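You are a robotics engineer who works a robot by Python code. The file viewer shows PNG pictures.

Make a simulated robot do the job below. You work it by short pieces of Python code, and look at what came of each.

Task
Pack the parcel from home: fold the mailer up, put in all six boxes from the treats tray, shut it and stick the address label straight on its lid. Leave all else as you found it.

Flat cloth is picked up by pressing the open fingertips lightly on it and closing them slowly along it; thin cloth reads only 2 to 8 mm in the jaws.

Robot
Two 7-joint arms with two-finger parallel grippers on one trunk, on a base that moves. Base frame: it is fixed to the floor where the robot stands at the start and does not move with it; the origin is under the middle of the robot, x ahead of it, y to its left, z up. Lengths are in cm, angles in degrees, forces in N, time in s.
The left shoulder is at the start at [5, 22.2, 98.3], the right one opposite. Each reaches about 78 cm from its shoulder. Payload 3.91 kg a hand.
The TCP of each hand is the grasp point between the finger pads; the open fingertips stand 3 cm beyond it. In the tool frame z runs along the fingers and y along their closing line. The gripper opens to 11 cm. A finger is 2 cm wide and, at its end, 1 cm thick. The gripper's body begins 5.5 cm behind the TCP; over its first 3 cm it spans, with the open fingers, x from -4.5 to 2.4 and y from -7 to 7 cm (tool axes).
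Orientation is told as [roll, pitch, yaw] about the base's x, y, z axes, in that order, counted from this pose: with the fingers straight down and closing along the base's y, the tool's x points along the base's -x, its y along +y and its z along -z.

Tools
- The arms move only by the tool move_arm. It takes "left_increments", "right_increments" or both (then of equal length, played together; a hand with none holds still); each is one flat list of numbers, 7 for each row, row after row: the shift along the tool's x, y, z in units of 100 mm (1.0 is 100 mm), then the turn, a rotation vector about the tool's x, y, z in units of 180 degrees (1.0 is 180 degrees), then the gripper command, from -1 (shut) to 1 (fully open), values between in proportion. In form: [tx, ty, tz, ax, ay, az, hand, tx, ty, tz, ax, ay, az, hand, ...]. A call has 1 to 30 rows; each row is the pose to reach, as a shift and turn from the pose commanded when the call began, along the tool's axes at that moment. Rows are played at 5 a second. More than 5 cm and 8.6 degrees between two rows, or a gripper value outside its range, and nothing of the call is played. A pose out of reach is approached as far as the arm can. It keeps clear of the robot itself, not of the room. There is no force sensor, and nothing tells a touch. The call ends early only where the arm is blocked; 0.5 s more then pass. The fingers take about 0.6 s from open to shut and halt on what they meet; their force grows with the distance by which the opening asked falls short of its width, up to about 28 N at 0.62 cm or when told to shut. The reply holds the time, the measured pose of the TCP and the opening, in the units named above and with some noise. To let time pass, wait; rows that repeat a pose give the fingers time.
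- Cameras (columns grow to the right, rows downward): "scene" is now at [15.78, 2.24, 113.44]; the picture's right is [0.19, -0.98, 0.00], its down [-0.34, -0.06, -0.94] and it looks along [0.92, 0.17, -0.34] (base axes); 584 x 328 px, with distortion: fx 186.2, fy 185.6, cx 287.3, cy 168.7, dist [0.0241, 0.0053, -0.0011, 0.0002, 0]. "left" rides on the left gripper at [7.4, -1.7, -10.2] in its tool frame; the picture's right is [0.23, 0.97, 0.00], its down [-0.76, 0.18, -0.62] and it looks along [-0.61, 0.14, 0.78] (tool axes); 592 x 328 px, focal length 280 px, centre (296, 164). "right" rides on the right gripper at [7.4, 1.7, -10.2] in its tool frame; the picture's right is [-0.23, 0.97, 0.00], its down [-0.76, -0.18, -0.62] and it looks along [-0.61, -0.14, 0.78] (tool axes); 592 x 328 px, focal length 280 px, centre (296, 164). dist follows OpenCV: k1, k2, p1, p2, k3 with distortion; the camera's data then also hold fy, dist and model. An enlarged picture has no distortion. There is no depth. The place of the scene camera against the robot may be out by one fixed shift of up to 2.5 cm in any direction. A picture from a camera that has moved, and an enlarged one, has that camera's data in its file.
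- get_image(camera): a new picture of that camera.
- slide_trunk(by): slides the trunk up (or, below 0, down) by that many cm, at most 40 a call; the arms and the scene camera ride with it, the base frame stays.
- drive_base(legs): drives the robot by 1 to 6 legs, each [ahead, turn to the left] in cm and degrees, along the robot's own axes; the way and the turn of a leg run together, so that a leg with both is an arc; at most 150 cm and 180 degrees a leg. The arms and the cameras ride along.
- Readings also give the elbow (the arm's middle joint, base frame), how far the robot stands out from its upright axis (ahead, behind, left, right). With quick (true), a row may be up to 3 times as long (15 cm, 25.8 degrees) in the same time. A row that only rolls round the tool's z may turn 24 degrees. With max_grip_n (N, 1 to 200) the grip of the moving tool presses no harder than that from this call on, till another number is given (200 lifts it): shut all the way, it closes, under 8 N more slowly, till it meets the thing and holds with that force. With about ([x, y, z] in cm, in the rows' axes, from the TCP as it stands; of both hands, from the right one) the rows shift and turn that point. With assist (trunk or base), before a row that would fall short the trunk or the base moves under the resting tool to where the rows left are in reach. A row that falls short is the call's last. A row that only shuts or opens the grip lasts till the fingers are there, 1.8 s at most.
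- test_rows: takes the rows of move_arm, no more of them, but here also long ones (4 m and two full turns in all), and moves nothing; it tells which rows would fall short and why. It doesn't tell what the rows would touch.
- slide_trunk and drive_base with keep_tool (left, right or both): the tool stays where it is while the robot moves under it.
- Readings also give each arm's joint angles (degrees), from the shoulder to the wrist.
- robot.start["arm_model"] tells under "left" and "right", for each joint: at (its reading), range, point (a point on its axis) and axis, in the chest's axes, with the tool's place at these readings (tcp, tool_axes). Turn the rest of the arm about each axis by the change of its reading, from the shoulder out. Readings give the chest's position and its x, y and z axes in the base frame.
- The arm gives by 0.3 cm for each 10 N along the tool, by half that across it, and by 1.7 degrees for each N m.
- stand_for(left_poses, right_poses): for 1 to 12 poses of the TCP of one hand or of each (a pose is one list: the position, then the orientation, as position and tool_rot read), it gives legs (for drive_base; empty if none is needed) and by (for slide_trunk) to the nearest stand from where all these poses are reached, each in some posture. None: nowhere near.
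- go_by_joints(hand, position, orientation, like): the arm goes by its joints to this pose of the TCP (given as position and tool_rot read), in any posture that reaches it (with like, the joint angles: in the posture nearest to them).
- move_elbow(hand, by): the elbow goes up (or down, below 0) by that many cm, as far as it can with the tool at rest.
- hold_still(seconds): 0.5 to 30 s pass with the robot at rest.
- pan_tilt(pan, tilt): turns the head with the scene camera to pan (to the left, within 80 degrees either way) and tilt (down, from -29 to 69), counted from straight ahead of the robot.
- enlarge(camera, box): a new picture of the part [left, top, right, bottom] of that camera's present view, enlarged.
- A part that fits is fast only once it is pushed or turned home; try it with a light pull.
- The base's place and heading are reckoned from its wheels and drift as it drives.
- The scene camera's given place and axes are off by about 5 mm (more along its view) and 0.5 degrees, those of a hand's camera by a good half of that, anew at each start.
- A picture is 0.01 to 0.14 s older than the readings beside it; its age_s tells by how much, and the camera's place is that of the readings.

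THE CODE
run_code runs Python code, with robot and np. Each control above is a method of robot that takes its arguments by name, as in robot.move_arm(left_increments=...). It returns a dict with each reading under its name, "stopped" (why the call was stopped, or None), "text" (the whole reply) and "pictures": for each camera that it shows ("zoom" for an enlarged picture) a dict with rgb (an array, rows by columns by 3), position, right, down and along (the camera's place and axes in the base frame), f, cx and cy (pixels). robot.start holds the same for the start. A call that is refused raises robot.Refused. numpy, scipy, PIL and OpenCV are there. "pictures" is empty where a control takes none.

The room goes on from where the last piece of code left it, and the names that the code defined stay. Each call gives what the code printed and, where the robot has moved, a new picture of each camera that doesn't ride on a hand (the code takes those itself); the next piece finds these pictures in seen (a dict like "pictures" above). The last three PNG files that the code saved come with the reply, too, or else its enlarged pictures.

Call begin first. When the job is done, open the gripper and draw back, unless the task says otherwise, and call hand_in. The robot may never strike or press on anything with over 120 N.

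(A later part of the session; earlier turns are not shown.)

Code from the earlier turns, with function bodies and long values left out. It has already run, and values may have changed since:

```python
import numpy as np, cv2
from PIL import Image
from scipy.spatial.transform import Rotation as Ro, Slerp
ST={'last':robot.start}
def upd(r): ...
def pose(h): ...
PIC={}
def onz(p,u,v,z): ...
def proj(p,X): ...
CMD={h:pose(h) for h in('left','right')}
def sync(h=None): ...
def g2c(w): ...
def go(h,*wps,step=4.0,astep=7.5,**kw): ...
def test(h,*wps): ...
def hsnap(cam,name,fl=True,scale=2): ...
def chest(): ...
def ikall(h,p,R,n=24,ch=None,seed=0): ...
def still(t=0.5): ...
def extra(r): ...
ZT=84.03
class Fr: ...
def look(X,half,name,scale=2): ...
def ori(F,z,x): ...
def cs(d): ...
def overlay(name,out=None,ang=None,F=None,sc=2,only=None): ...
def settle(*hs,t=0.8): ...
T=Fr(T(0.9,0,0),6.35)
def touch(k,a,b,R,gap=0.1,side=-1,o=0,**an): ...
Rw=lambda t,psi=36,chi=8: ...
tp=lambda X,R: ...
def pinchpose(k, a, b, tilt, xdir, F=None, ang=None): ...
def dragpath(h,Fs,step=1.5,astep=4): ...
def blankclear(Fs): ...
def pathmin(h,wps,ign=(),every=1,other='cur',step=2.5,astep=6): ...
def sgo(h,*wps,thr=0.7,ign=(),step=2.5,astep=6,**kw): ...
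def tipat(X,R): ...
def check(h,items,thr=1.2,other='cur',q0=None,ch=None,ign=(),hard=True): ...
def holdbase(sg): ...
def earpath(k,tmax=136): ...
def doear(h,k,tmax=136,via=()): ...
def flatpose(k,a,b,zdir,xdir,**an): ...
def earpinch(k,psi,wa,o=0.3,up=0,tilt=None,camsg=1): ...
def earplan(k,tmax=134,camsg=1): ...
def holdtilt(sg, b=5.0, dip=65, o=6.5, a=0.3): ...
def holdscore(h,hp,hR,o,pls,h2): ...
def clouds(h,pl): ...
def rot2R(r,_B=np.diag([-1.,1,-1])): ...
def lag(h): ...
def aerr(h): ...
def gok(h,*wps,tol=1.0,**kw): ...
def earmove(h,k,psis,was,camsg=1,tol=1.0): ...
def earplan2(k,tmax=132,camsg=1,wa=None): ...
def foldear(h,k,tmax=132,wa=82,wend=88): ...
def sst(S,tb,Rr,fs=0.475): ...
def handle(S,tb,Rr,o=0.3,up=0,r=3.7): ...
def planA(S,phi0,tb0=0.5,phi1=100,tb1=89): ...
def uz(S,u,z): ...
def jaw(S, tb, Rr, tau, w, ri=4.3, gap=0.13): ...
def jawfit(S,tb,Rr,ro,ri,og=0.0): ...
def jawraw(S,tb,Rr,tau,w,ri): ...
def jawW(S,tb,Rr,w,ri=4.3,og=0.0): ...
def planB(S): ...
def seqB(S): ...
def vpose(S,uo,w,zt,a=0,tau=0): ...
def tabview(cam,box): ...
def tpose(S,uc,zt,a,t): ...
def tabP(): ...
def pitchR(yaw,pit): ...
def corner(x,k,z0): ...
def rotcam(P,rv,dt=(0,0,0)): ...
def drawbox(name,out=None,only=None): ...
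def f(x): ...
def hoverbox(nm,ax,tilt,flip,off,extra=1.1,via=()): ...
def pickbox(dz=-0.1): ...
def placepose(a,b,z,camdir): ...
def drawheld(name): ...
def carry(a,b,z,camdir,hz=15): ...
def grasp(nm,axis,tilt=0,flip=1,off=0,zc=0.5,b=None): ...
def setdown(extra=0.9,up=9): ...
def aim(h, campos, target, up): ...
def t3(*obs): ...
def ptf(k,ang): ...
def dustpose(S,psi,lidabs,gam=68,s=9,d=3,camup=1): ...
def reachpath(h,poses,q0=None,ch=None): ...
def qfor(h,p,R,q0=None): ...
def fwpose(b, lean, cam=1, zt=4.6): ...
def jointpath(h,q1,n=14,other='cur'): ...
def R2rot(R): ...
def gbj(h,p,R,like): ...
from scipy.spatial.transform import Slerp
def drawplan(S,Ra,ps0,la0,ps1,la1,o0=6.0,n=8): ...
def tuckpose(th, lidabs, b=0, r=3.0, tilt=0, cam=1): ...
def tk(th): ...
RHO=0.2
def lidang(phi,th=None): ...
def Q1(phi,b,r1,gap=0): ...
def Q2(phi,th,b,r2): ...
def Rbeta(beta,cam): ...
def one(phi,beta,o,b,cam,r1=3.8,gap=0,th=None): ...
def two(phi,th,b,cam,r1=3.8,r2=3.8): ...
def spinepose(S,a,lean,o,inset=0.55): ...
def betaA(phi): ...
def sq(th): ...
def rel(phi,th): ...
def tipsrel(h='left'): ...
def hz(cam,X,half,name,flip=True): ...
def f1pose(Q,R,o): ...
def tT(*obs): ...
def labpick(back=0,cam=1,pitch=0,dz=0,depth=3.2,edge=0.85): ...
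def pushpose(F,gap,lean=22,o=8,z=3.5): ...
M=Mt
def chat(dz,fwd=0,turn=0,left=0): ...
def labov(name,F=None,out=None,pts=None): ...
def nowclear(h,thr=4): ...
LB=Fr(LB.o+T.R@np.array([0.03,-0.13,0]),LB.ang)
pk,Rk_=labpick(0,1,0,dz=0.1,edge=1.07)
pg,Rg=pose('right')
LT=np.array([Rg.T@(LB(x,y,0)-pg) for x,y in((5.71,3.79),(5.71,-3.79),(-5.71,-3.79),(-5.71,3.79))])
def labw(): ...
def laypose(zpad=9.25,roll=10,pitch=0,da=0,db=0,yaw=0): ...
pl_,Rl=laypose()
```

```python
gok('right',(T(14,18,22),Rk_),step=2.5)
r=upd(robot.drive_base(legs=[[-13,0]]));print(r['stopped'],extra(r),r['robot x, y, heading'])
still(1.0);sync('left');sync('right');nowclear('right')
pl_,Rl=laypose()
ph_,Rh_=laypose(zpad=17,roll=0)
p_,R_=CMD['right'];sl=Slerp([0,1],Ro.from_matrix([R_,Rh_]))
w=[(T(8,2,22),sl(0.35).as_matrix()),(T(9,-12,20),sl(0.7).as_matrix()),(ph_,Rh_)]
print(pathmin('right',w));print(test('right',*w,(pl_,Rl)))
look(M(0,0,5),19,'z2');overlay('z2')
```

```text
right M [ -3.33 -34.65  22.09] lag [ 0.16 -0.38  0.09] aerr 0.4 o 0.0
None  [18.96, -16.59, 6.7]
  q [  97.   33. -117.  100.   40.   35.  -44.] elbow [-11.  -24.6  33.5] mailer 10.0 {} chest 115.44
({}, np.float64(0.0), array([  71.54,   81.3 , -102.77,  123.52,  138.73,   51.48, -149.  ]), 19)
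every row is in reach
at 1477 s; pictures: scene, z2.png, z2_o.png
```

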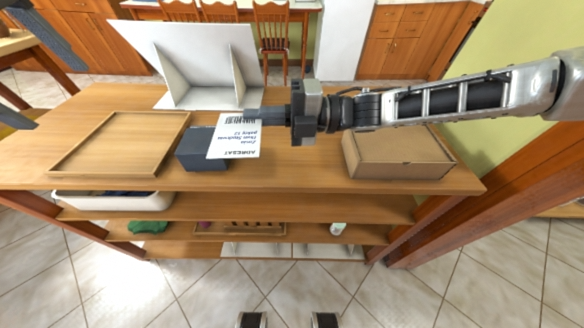

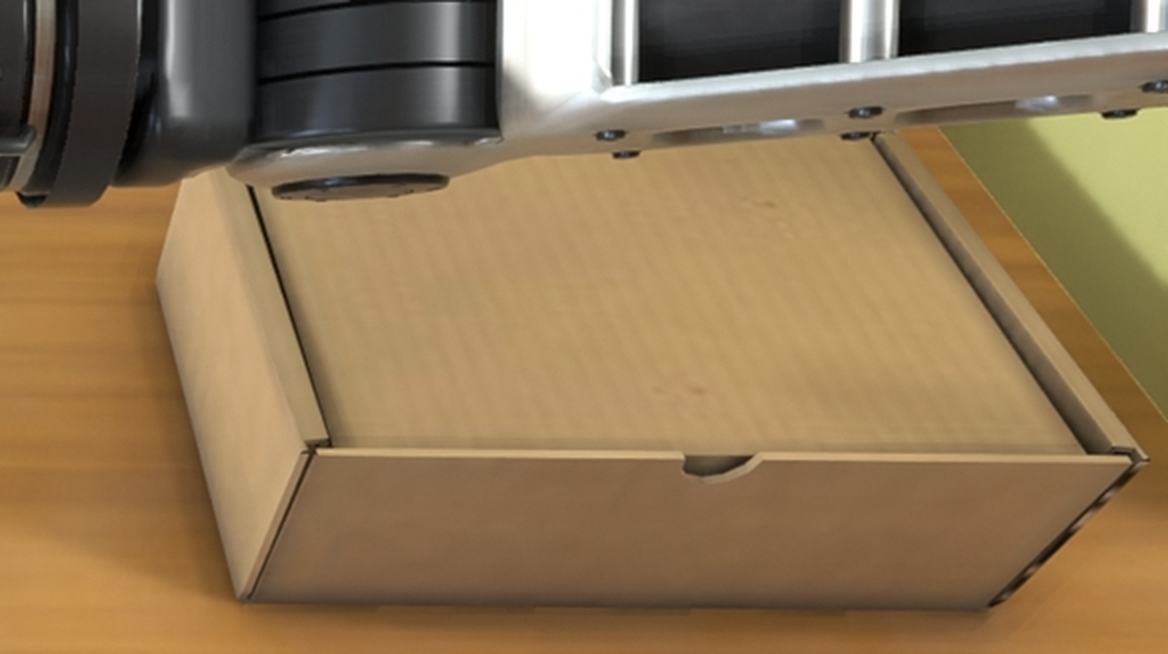

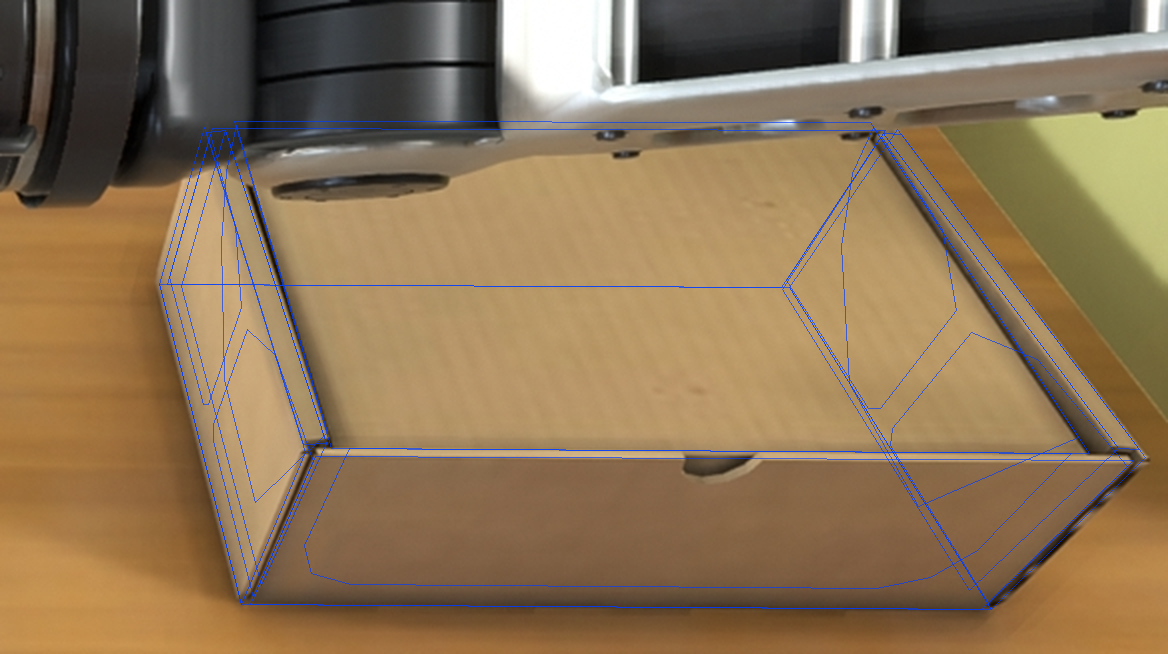

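```python
sgo('right',*w,step=2.5,astep=5)
nowclear('right')
ph_,Rh_=laypose(zpad=11.8)
sgo('right',(ph_,Rh_),step=1.5,astep=3);nowclear('right')
settle('right')
look(M(0,0,7),17,'z2');labov('z2',pts=labw())
hsnap('right','rb');overlay('rb')
```

```text
path right 21 {} ik 0.0 [  71   81 -102  124  139   51 -149]
r [71.44, -43.92, 100.85] [-89.9, -0.1, 96.5] o=0.0 t=1481.9 err [[-0.0, 0.0, 0.12]]
  q [  59.   81.  -89.  124.  140.   50. -152.] elbow [-31.1 -39.   28.1] mailer 3.9 {} chest 115.37
  path right 4 {'body-front': (1.2, 2), 'body-lid': (1.8, 2), 'body-tuck': (1.8, 2)} ik 0.0 [  55   77  -93  117  130   54 -153]
r [71.55, -43.94, 95.42] [-90.2, 9.8, 96.5] o=0.0 t=1483.2 err [[0.11, -0.03, -0.11]]
  q [  54.   76.  -92.  117.  130.   54. -154.] elbow [-29.1 -38.4  26.1] mailer 1.1 {} chest 115.37
at 1484 s; pictures: scene, z2_o.png, rb.png, rb_o.png
```

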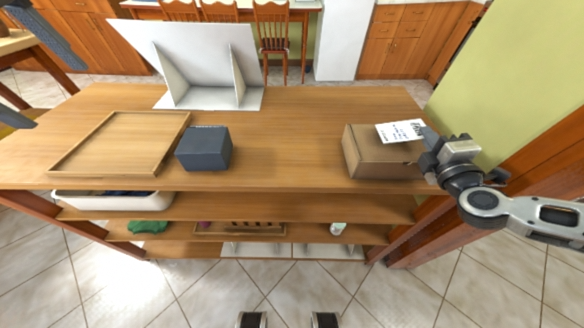

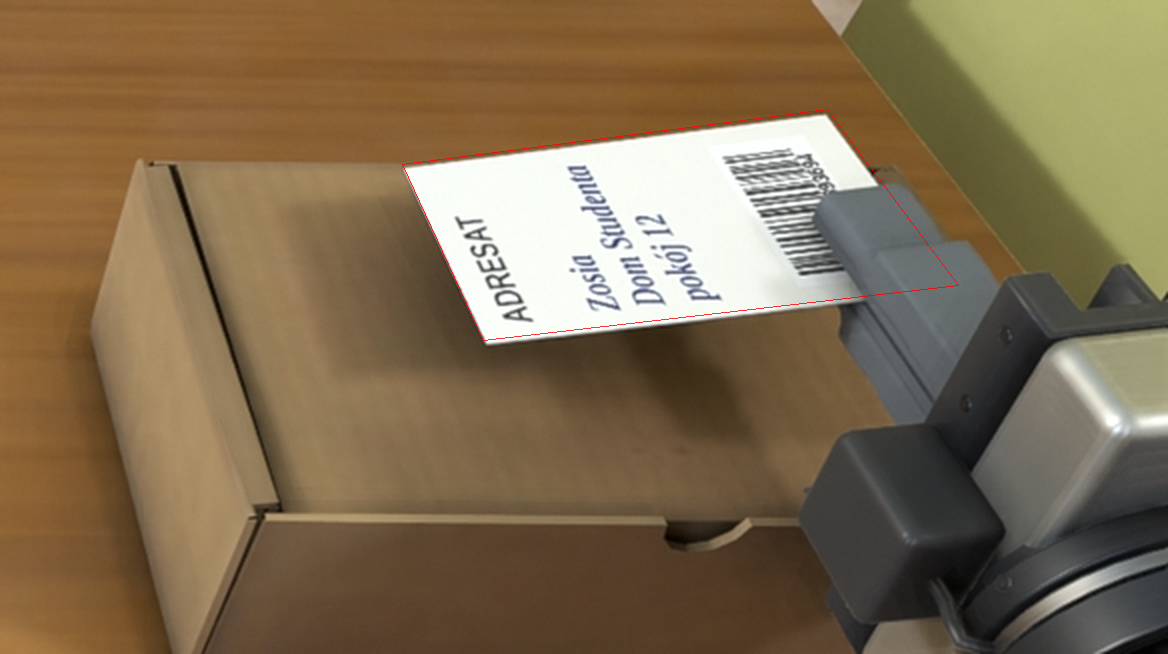

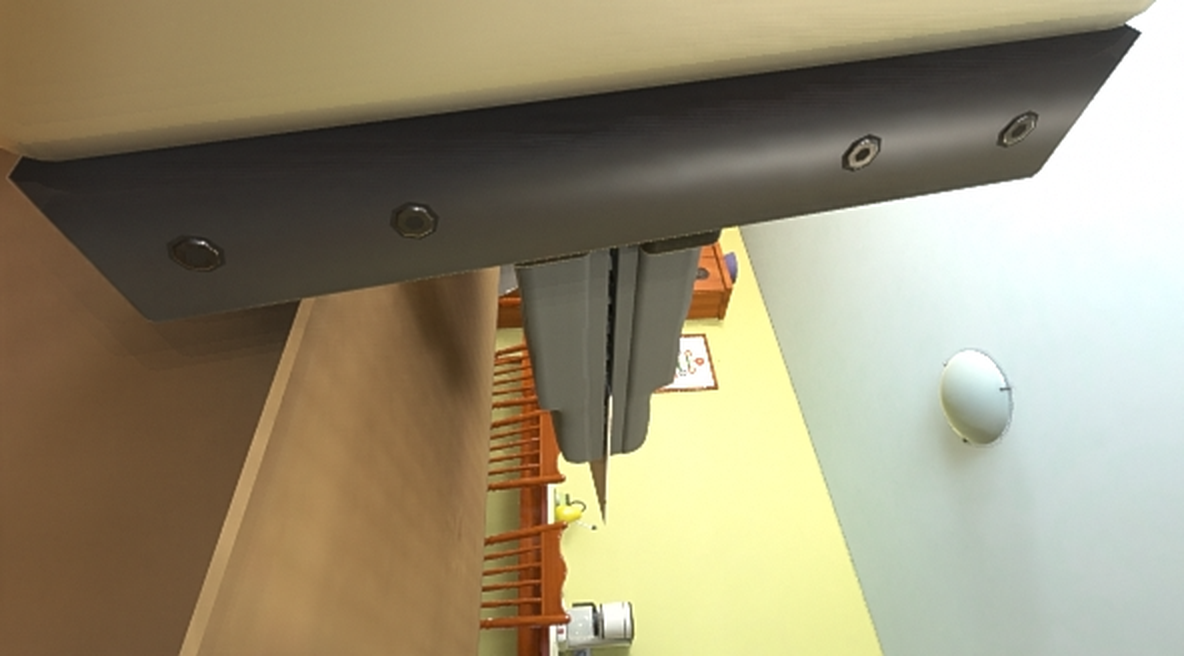

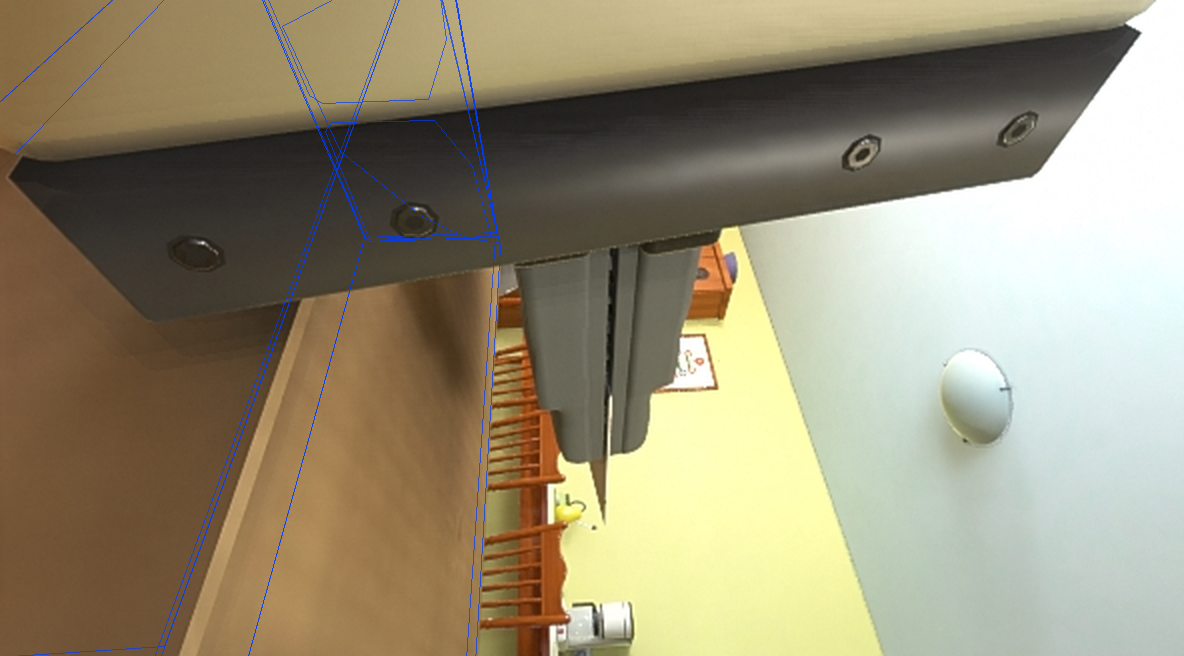

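```python
def presspose(a,b,z,lean=45,o=3.5,tilt=0):
    c,s=cs(lean);R=ori(M,[0,s,-c],[0,c,s])
    if tilt: R=Ro.from_rotvec(M.R@np.array([0,1.,0])*np.radians(tilt)).as_matrix()@R
    lowoff=np.array([-0.8,0,2.8])
    return M(a,b,z+RHO)-R@lowoff,R
pq,Rq=presspose(-0.3,-4.7,13.0)
w=[(T(6,18,28),Slerp([0,1],Ro.from_matrix([CMD['left'][1],Rq]))(0.6).as_matrix(),g2c(3.5)),(pq+M.R@np.array([0,-4,3]),Rq),(pq,Rq)]
print(pathmin('left',w));print(test('left',*w,presspose(-0.3,-4.7,7.3),presspose(-0.3,4.7,7.3)))
sgo('left',*w,thr=1.5)
settle('left','right');nowclear('left')
hsnap('left','lb');overlay('lb');labov('lb',pts=labw(),out='lb_l')
look(M(0,0,7),17,'z2')
```

```text
({}, np.float64(0.0), array([ 82.72, -19.2 , -74.47,  30.15, -75.97,  60.83, -50.28]), 25)
left hand would fall short: row 5 (row 5: joint 2 at its end (1 is at the shoulder); short by 8.3 cm and 0.0 degrees; no clear posture reaches the last pose from here; it does with the base 20.0 cm ahead and 0.0 to the left and the trunk moved by -15.0; with assist the robot looks for a place from which the rows are in reach)
  path left 25 {} ik 0.0 [ 83 -19 -74  30 -76  61 -50]
l [73.84, -32.69, 99.39] [0.0, 45.0, 96.6] o=3.51 t=1490.1 err [[-0.02, 0.11, -0.39]]
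  q [ 82. -18. -74.  32. -77.  61. -50.] elbow [-9.9 23.5 28.1] mailer 5.1 {} chest 115.45
at 1491 s; pictures: scene, lb_o.png, lb_l.png, z2.png
```

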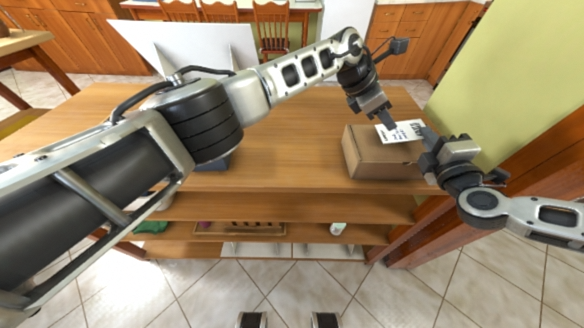

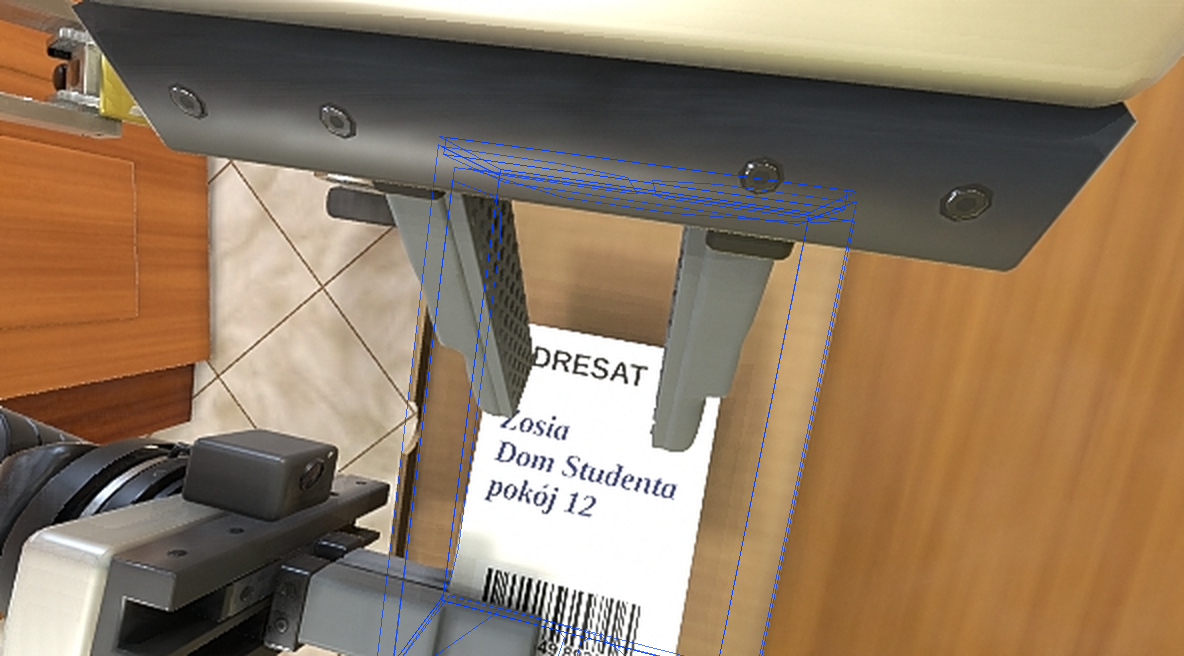

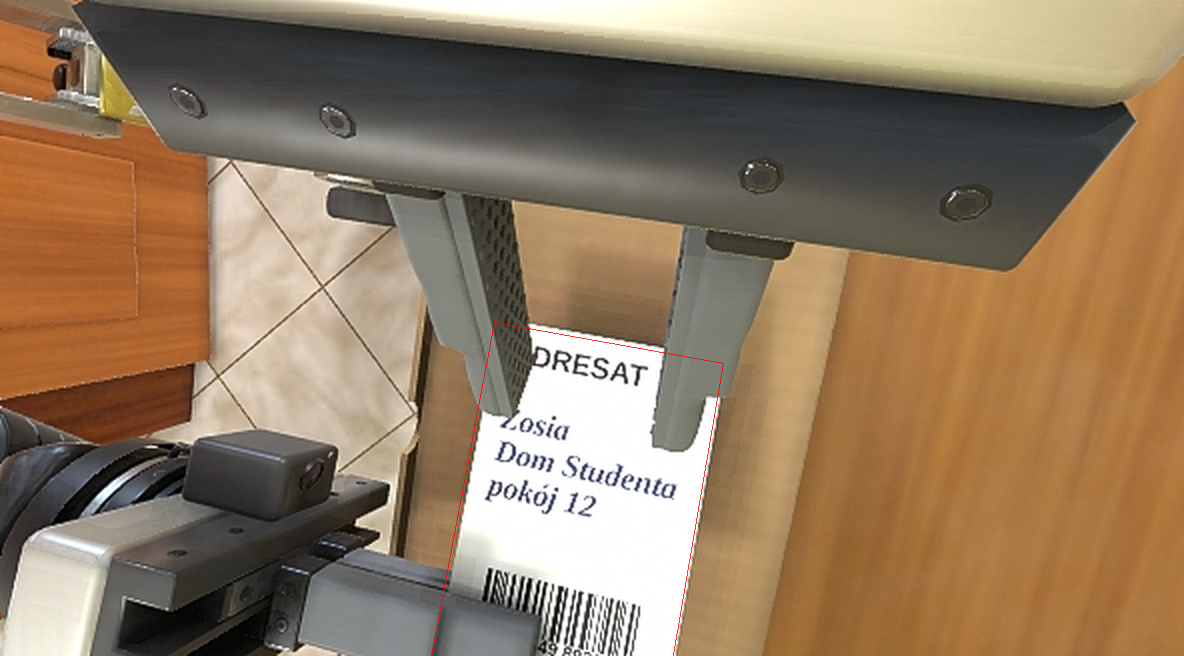

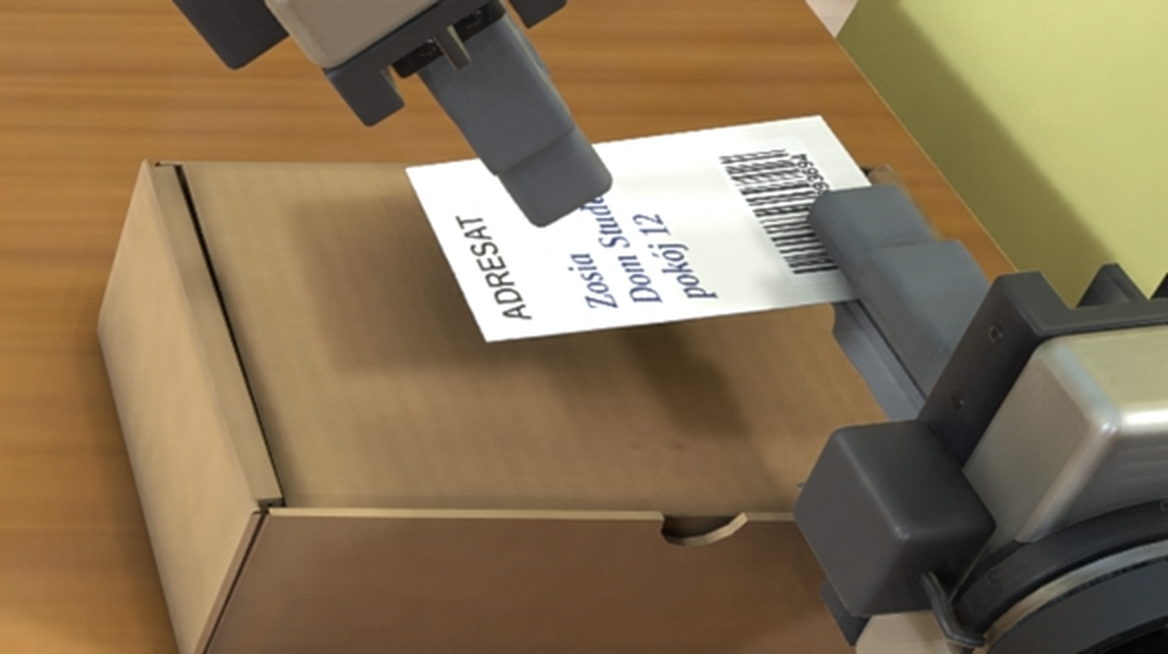

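```python
pl_,Rl=laypose(zpad=10.2)
gok('right',(pl_,Rl),step=0.8);settle('right')
pl_,Rl=laypose(zpad=9.4)
gok('right',(pl_,Rl,None,4));still(0.6)
print([M.inv(x).round(2) for x in labw()])
hsnap('right','rb')
hsnap('left','lb');labov('lb',pts=labw(),out='lb_l')
look(M(0,-2,7),11,'z2')
for n in ('rb.png','lb_l.png','z2.png'): Image.open(n).save(n)
```

```text
right M [3.51 4.69 9.78] lag [ 0.09  0.06 -0.12] aerr 0.3 o 0.0
   right M [3.42 4.37 9.25] lag [ 0.   -0.26  0.15] aerr 0.5 o 0.0
[array([-3.9 ,  5.38,  9.66]), array([3.68, 5.39, 9.72]), array([ 3.71, -5.85,  7.7 ]), array([-3.87, -5.86,  7.64])]
at 1495 s; pictures: scene, rb.png, lb_l.png, z2.png
```

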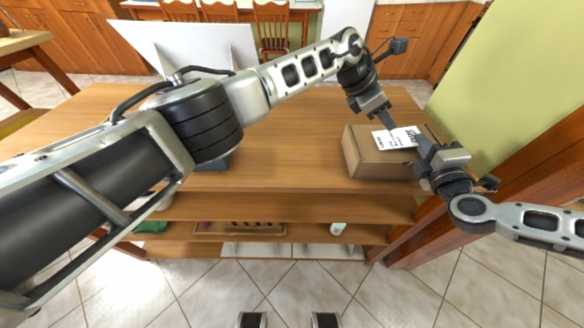

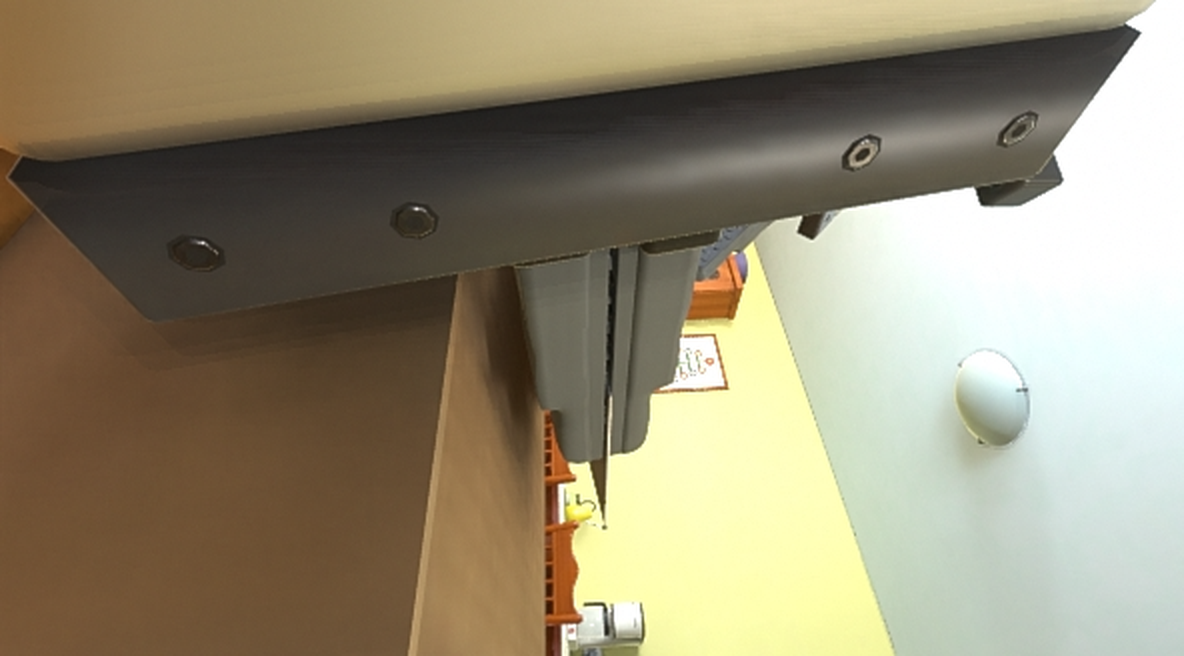

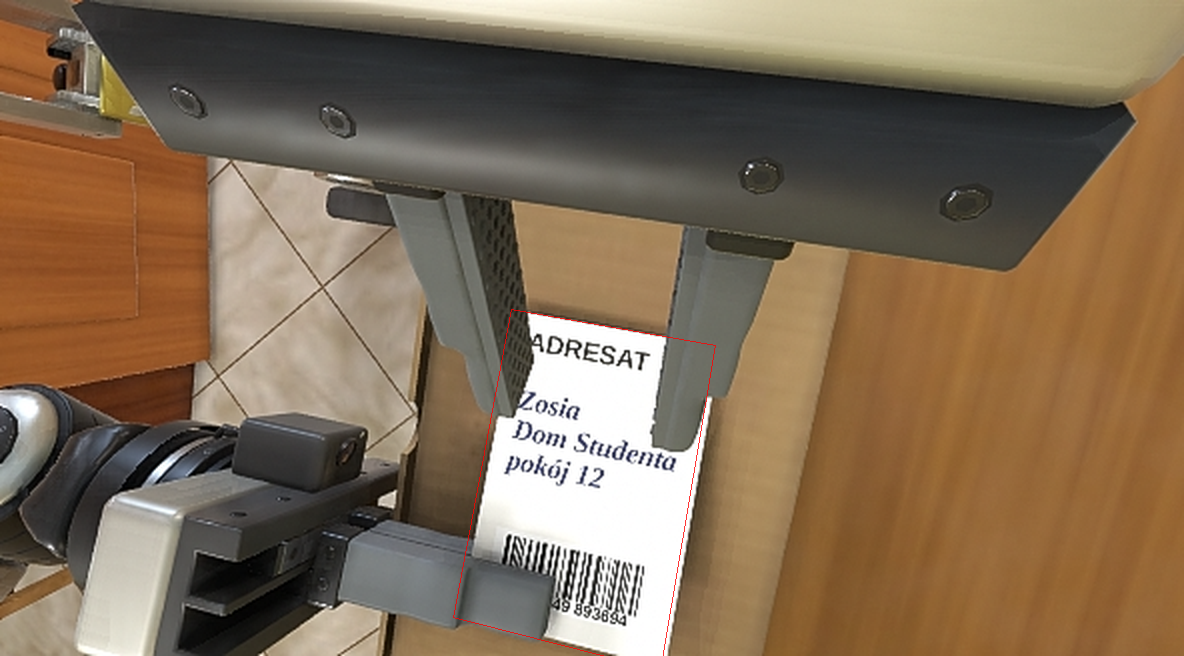

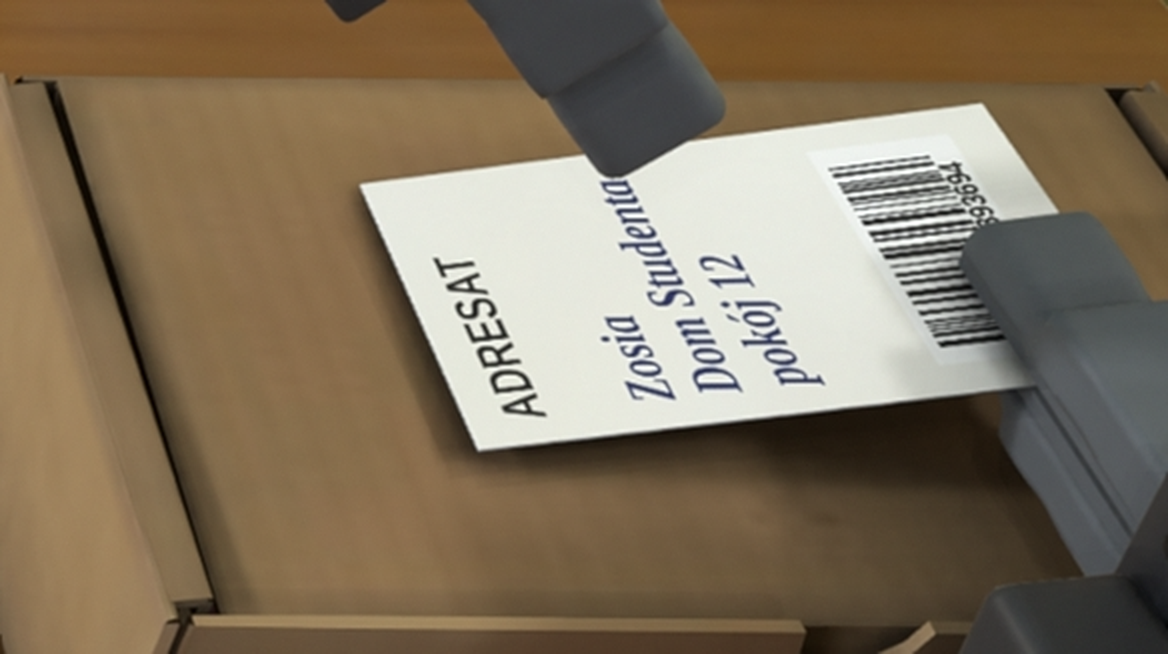

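```python
settle('right')
p_,R_=CMD['right']
gok('right',(p_-[0,0,0.22],R_,None,3));still(0.5)
print([M.inv(x).round(2) for x in labw()])
pq,Rq=presspose(-0.1,-4.8,8.6)
gok('left',(pq,Rq),step=1.2);settle('left')
print('right lag',M.R.T@lag('right'),[M.inv(x).round(2) for x in labw()])
look(M(0,-2,7),11,'z0')
p_,R_=CMD['right']
go('right',(p_-R_[:,1]*0.22,R_,g2c(0.55),4),max_grip_n=200);still(0.7)
print('right lag',M.R.T@lag('right'),ST['last']['right_opening'])
hsnap('left','lb')
look(M(0,-2,7),11,'z2')
```

```text
right M [3.36 4.43 9.17] lag [-0.06  0.06  0.16] aerr 0.0 o 0.0
[array([-3.97,  5.43,  9.59]), array([3.61, 5.44, 9.65]), array([ 3.63, -5.8 ,  7.63]), array([-3.94, -5.81,  7.57])]
   left M [-0.17 -6.18 11.58] lag [-0.07  0.03  0.23] aerr 0.1 o 3.51
right lag [-0.06  0.05  0.16] [array([-3.97,  5.43,  9.6 ]), array([3.61, 5.44, 9.66]), array([ 3.63, -5.8 ,  7.64]), array([-3.94, -5.81,  7.58])]
r [71.41, -43.82, 93.3] [-89.6, 10.2, 96.6] o=0.62 t=1500.3 err [[0.01, -0.2, 0.04]]
right lag [0.   0.2  0.02] 0.62
at 1501 s; pictures: scene, z0.png, lb.png, z2.png
```

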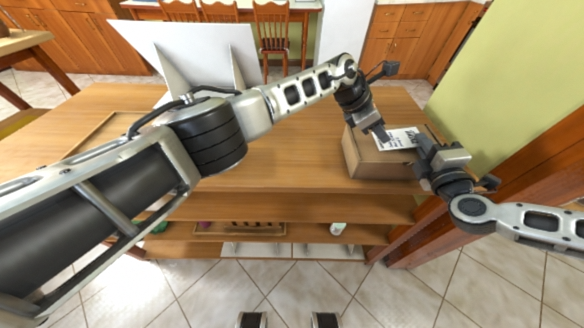

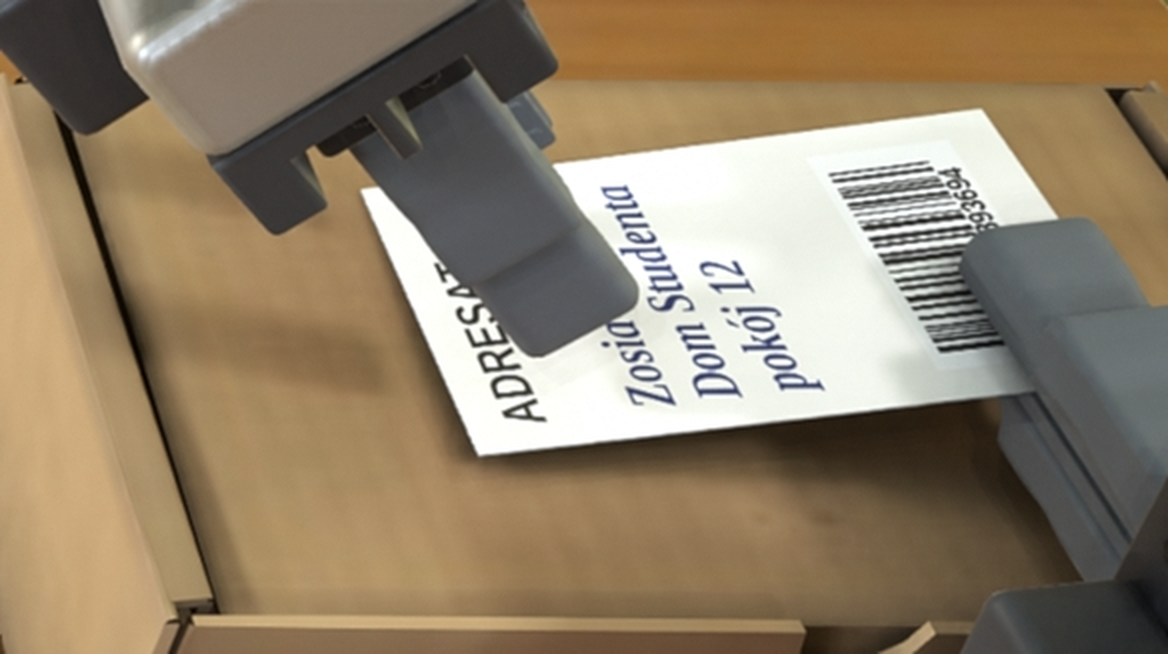

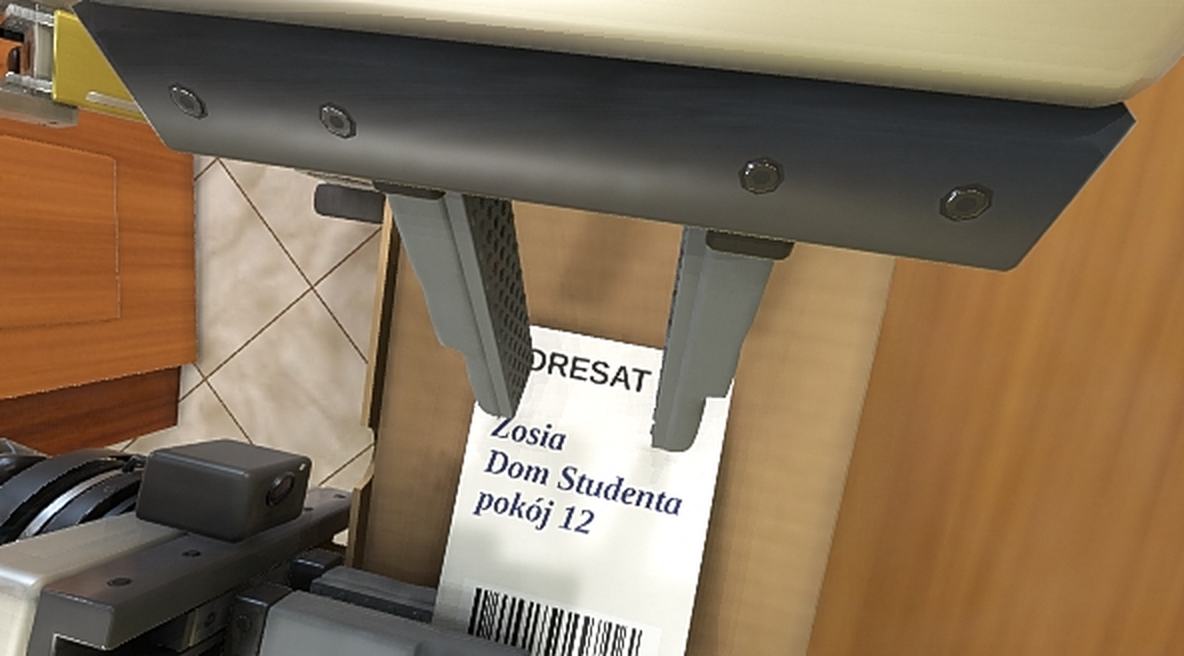

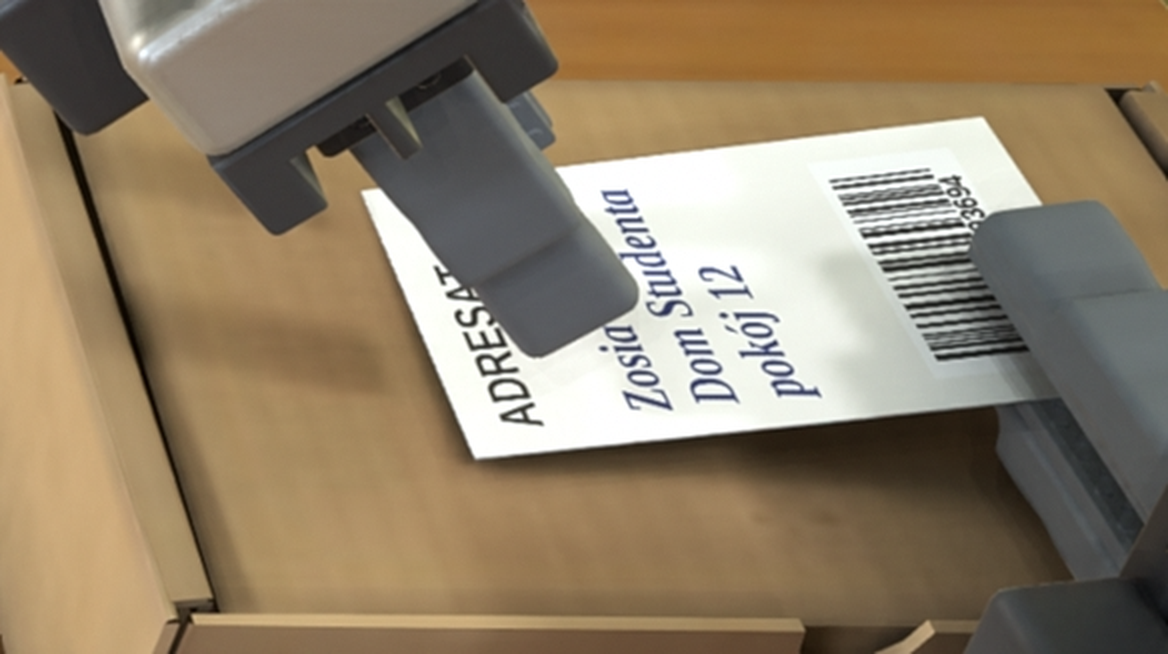

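```python
def corner(name):
    im=PIC[name]['rgb'].astype(int);w=(im.min(2)>185)
    ys,xs=np.nonzero(w);P=PIC[name];u=proj(P,M(3.63,-5.8,7.4))[0]
    m=(np.abs(xs-u[0])<25)&(np.abs(ys-u[1])<25)
    k=np.argmax((ys-0.3*xs)[m]);X=onz(P,xs[m][k],ys[m][k],ZT+7.3)
    return M.inv(X).round(2)
print(corner('z2'))
for z in (8.0,7.7,7.5,7.35):
    pq,Rq=presspose(-0.1,-4.8,z,tilt=2.6)
    go('left',(pq,Rq,None,3),quiet=True);still(0.5)
    look(M(0,-2,7),11,'z2')
    p_,R_=pose('left');zz=M.inv(p_+R_@np.array([-0.8,0,2.8]))-[0,0,RHO]
    print(z,'tip',zz.round(2),'lag',(M.R.T@lag('left')).round(2),'corner',corner('z2'))
hsnap('left','lb')
```

```text
[ 3.46 -5.42  7.3 ]
8.0 tip [-0.34 -4.76  8.07] lag [-0.26  0.05  0.08] corner [ 3.46 -5.42  7.3 ]
7.7 tip [-0.15 -4.96  7.79] lag [-0.07 -0.15  0.1 ] corner [ 3.46 -5.42  7.3 ]
7.5 tip [-0.08 -4.75  7.57] lag [-0.    0.06  0.08] corner [ 3.51 -5.44  7.3 ]
7.35 tip [-0.19 -4.82  7.39] lag [-0.1  -0.02  0.04] corner [ 3.72 -5.54  7.3 ]
at 1507 s; pictures: scene, z2.png, lb.png
```

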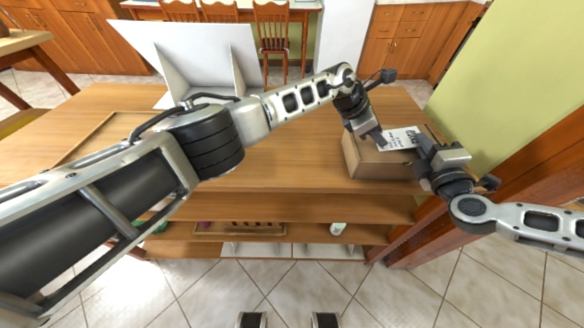

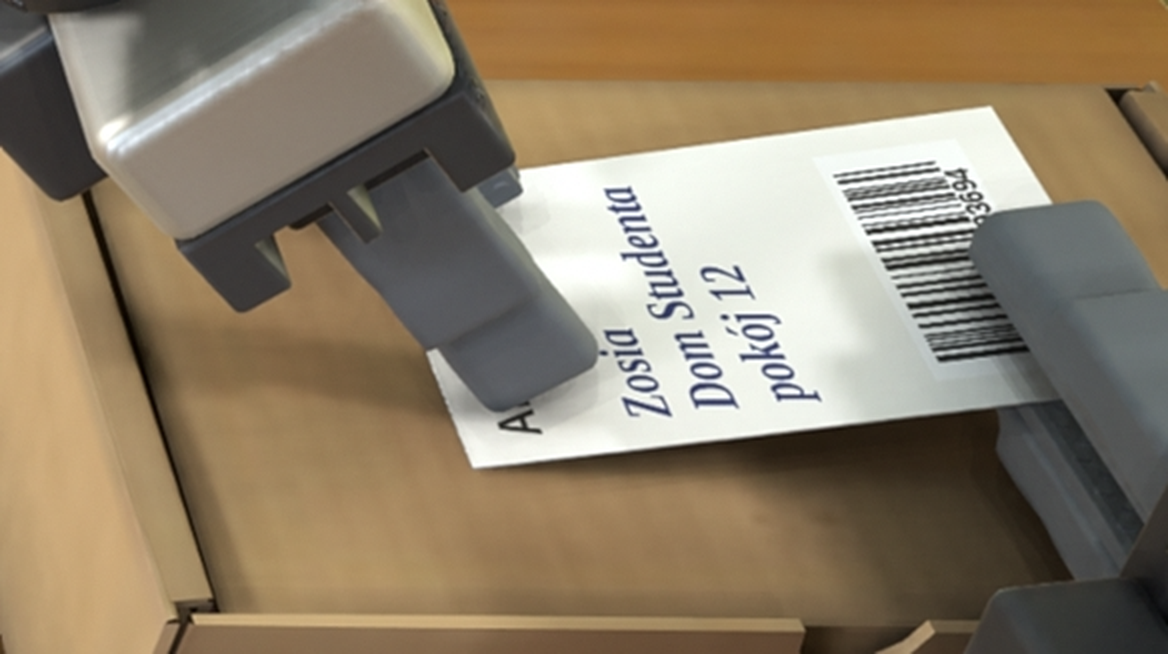

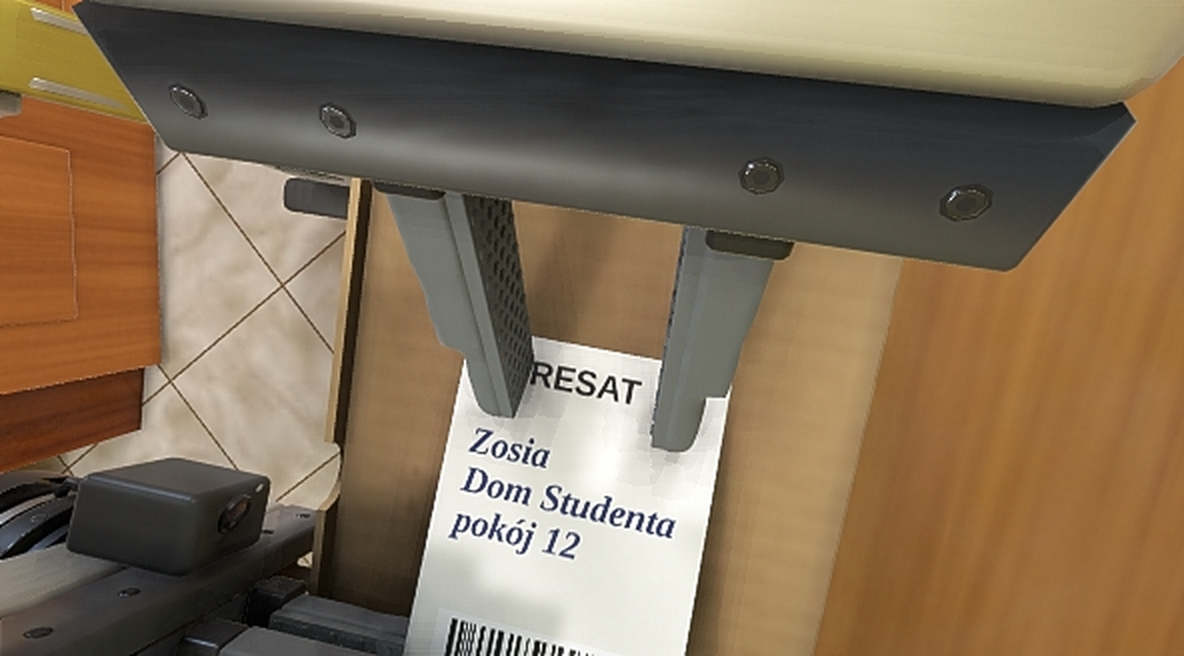

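```python
pq,Rq=presspose(-0.1,-4.8,7.2,tilt=2.6)
go('left',(pq,Rq,None,3),quiet=True);still(0.5)
p_,R_=pose('left');print('left tip',M.inv(p_+R_@np.array([-0.8,0,2.8]))-[0,0,RHO],M.R.T@lag('left'))
p_,R_=CMD['right']
gok('right',(p_+R_[:,0]*0.8,R_,None,4));still(0.5)
look(M(0,0,7),13,'z0');print(corner('z0'))
```

```text
left tip [-0.18 -4.99  7.32] [-0.09 -0.19  0.12]
   right M [3.4  5.29 9.49] lag [-0.03  0.16  0.12] aerr 0.2 o 0.62
[ 3.75 -5.56  7.3 ]
at 1509 s; pictures: scene, z0.png
```

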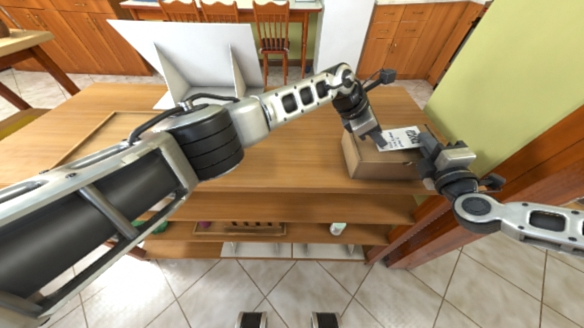

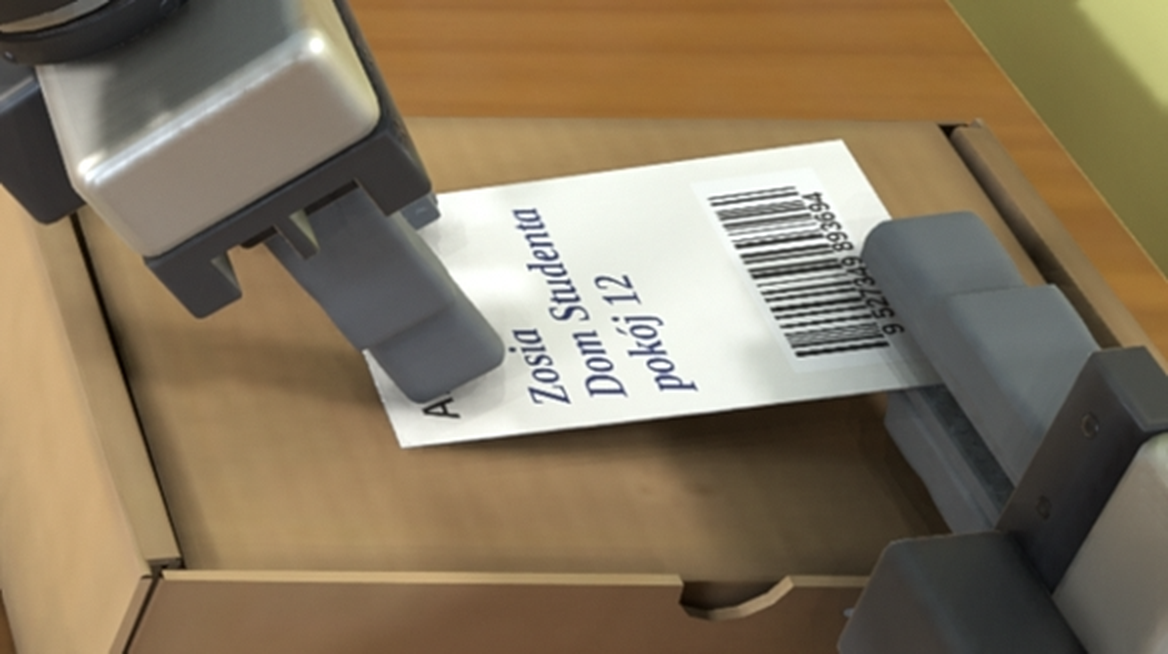

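```python
p_,R_=CMD['right']
gok('right',(p_+R_[:,0]*2.4,R_,None,10));still(0.7)
look(M(0,0,7),13,'z0');print(corner('z0'))
hsnap('left','lb');hsnap('right','rb')
```

```text
right M [3.43 7.58 9.89] lag [-0.01  0.09  0.1 ] aerr 0.1 o 0.62
[ 3.68 -5.55  7.3 ]
at 1512 s; pictures: scene, z0.png, lb.png, rb.png
```

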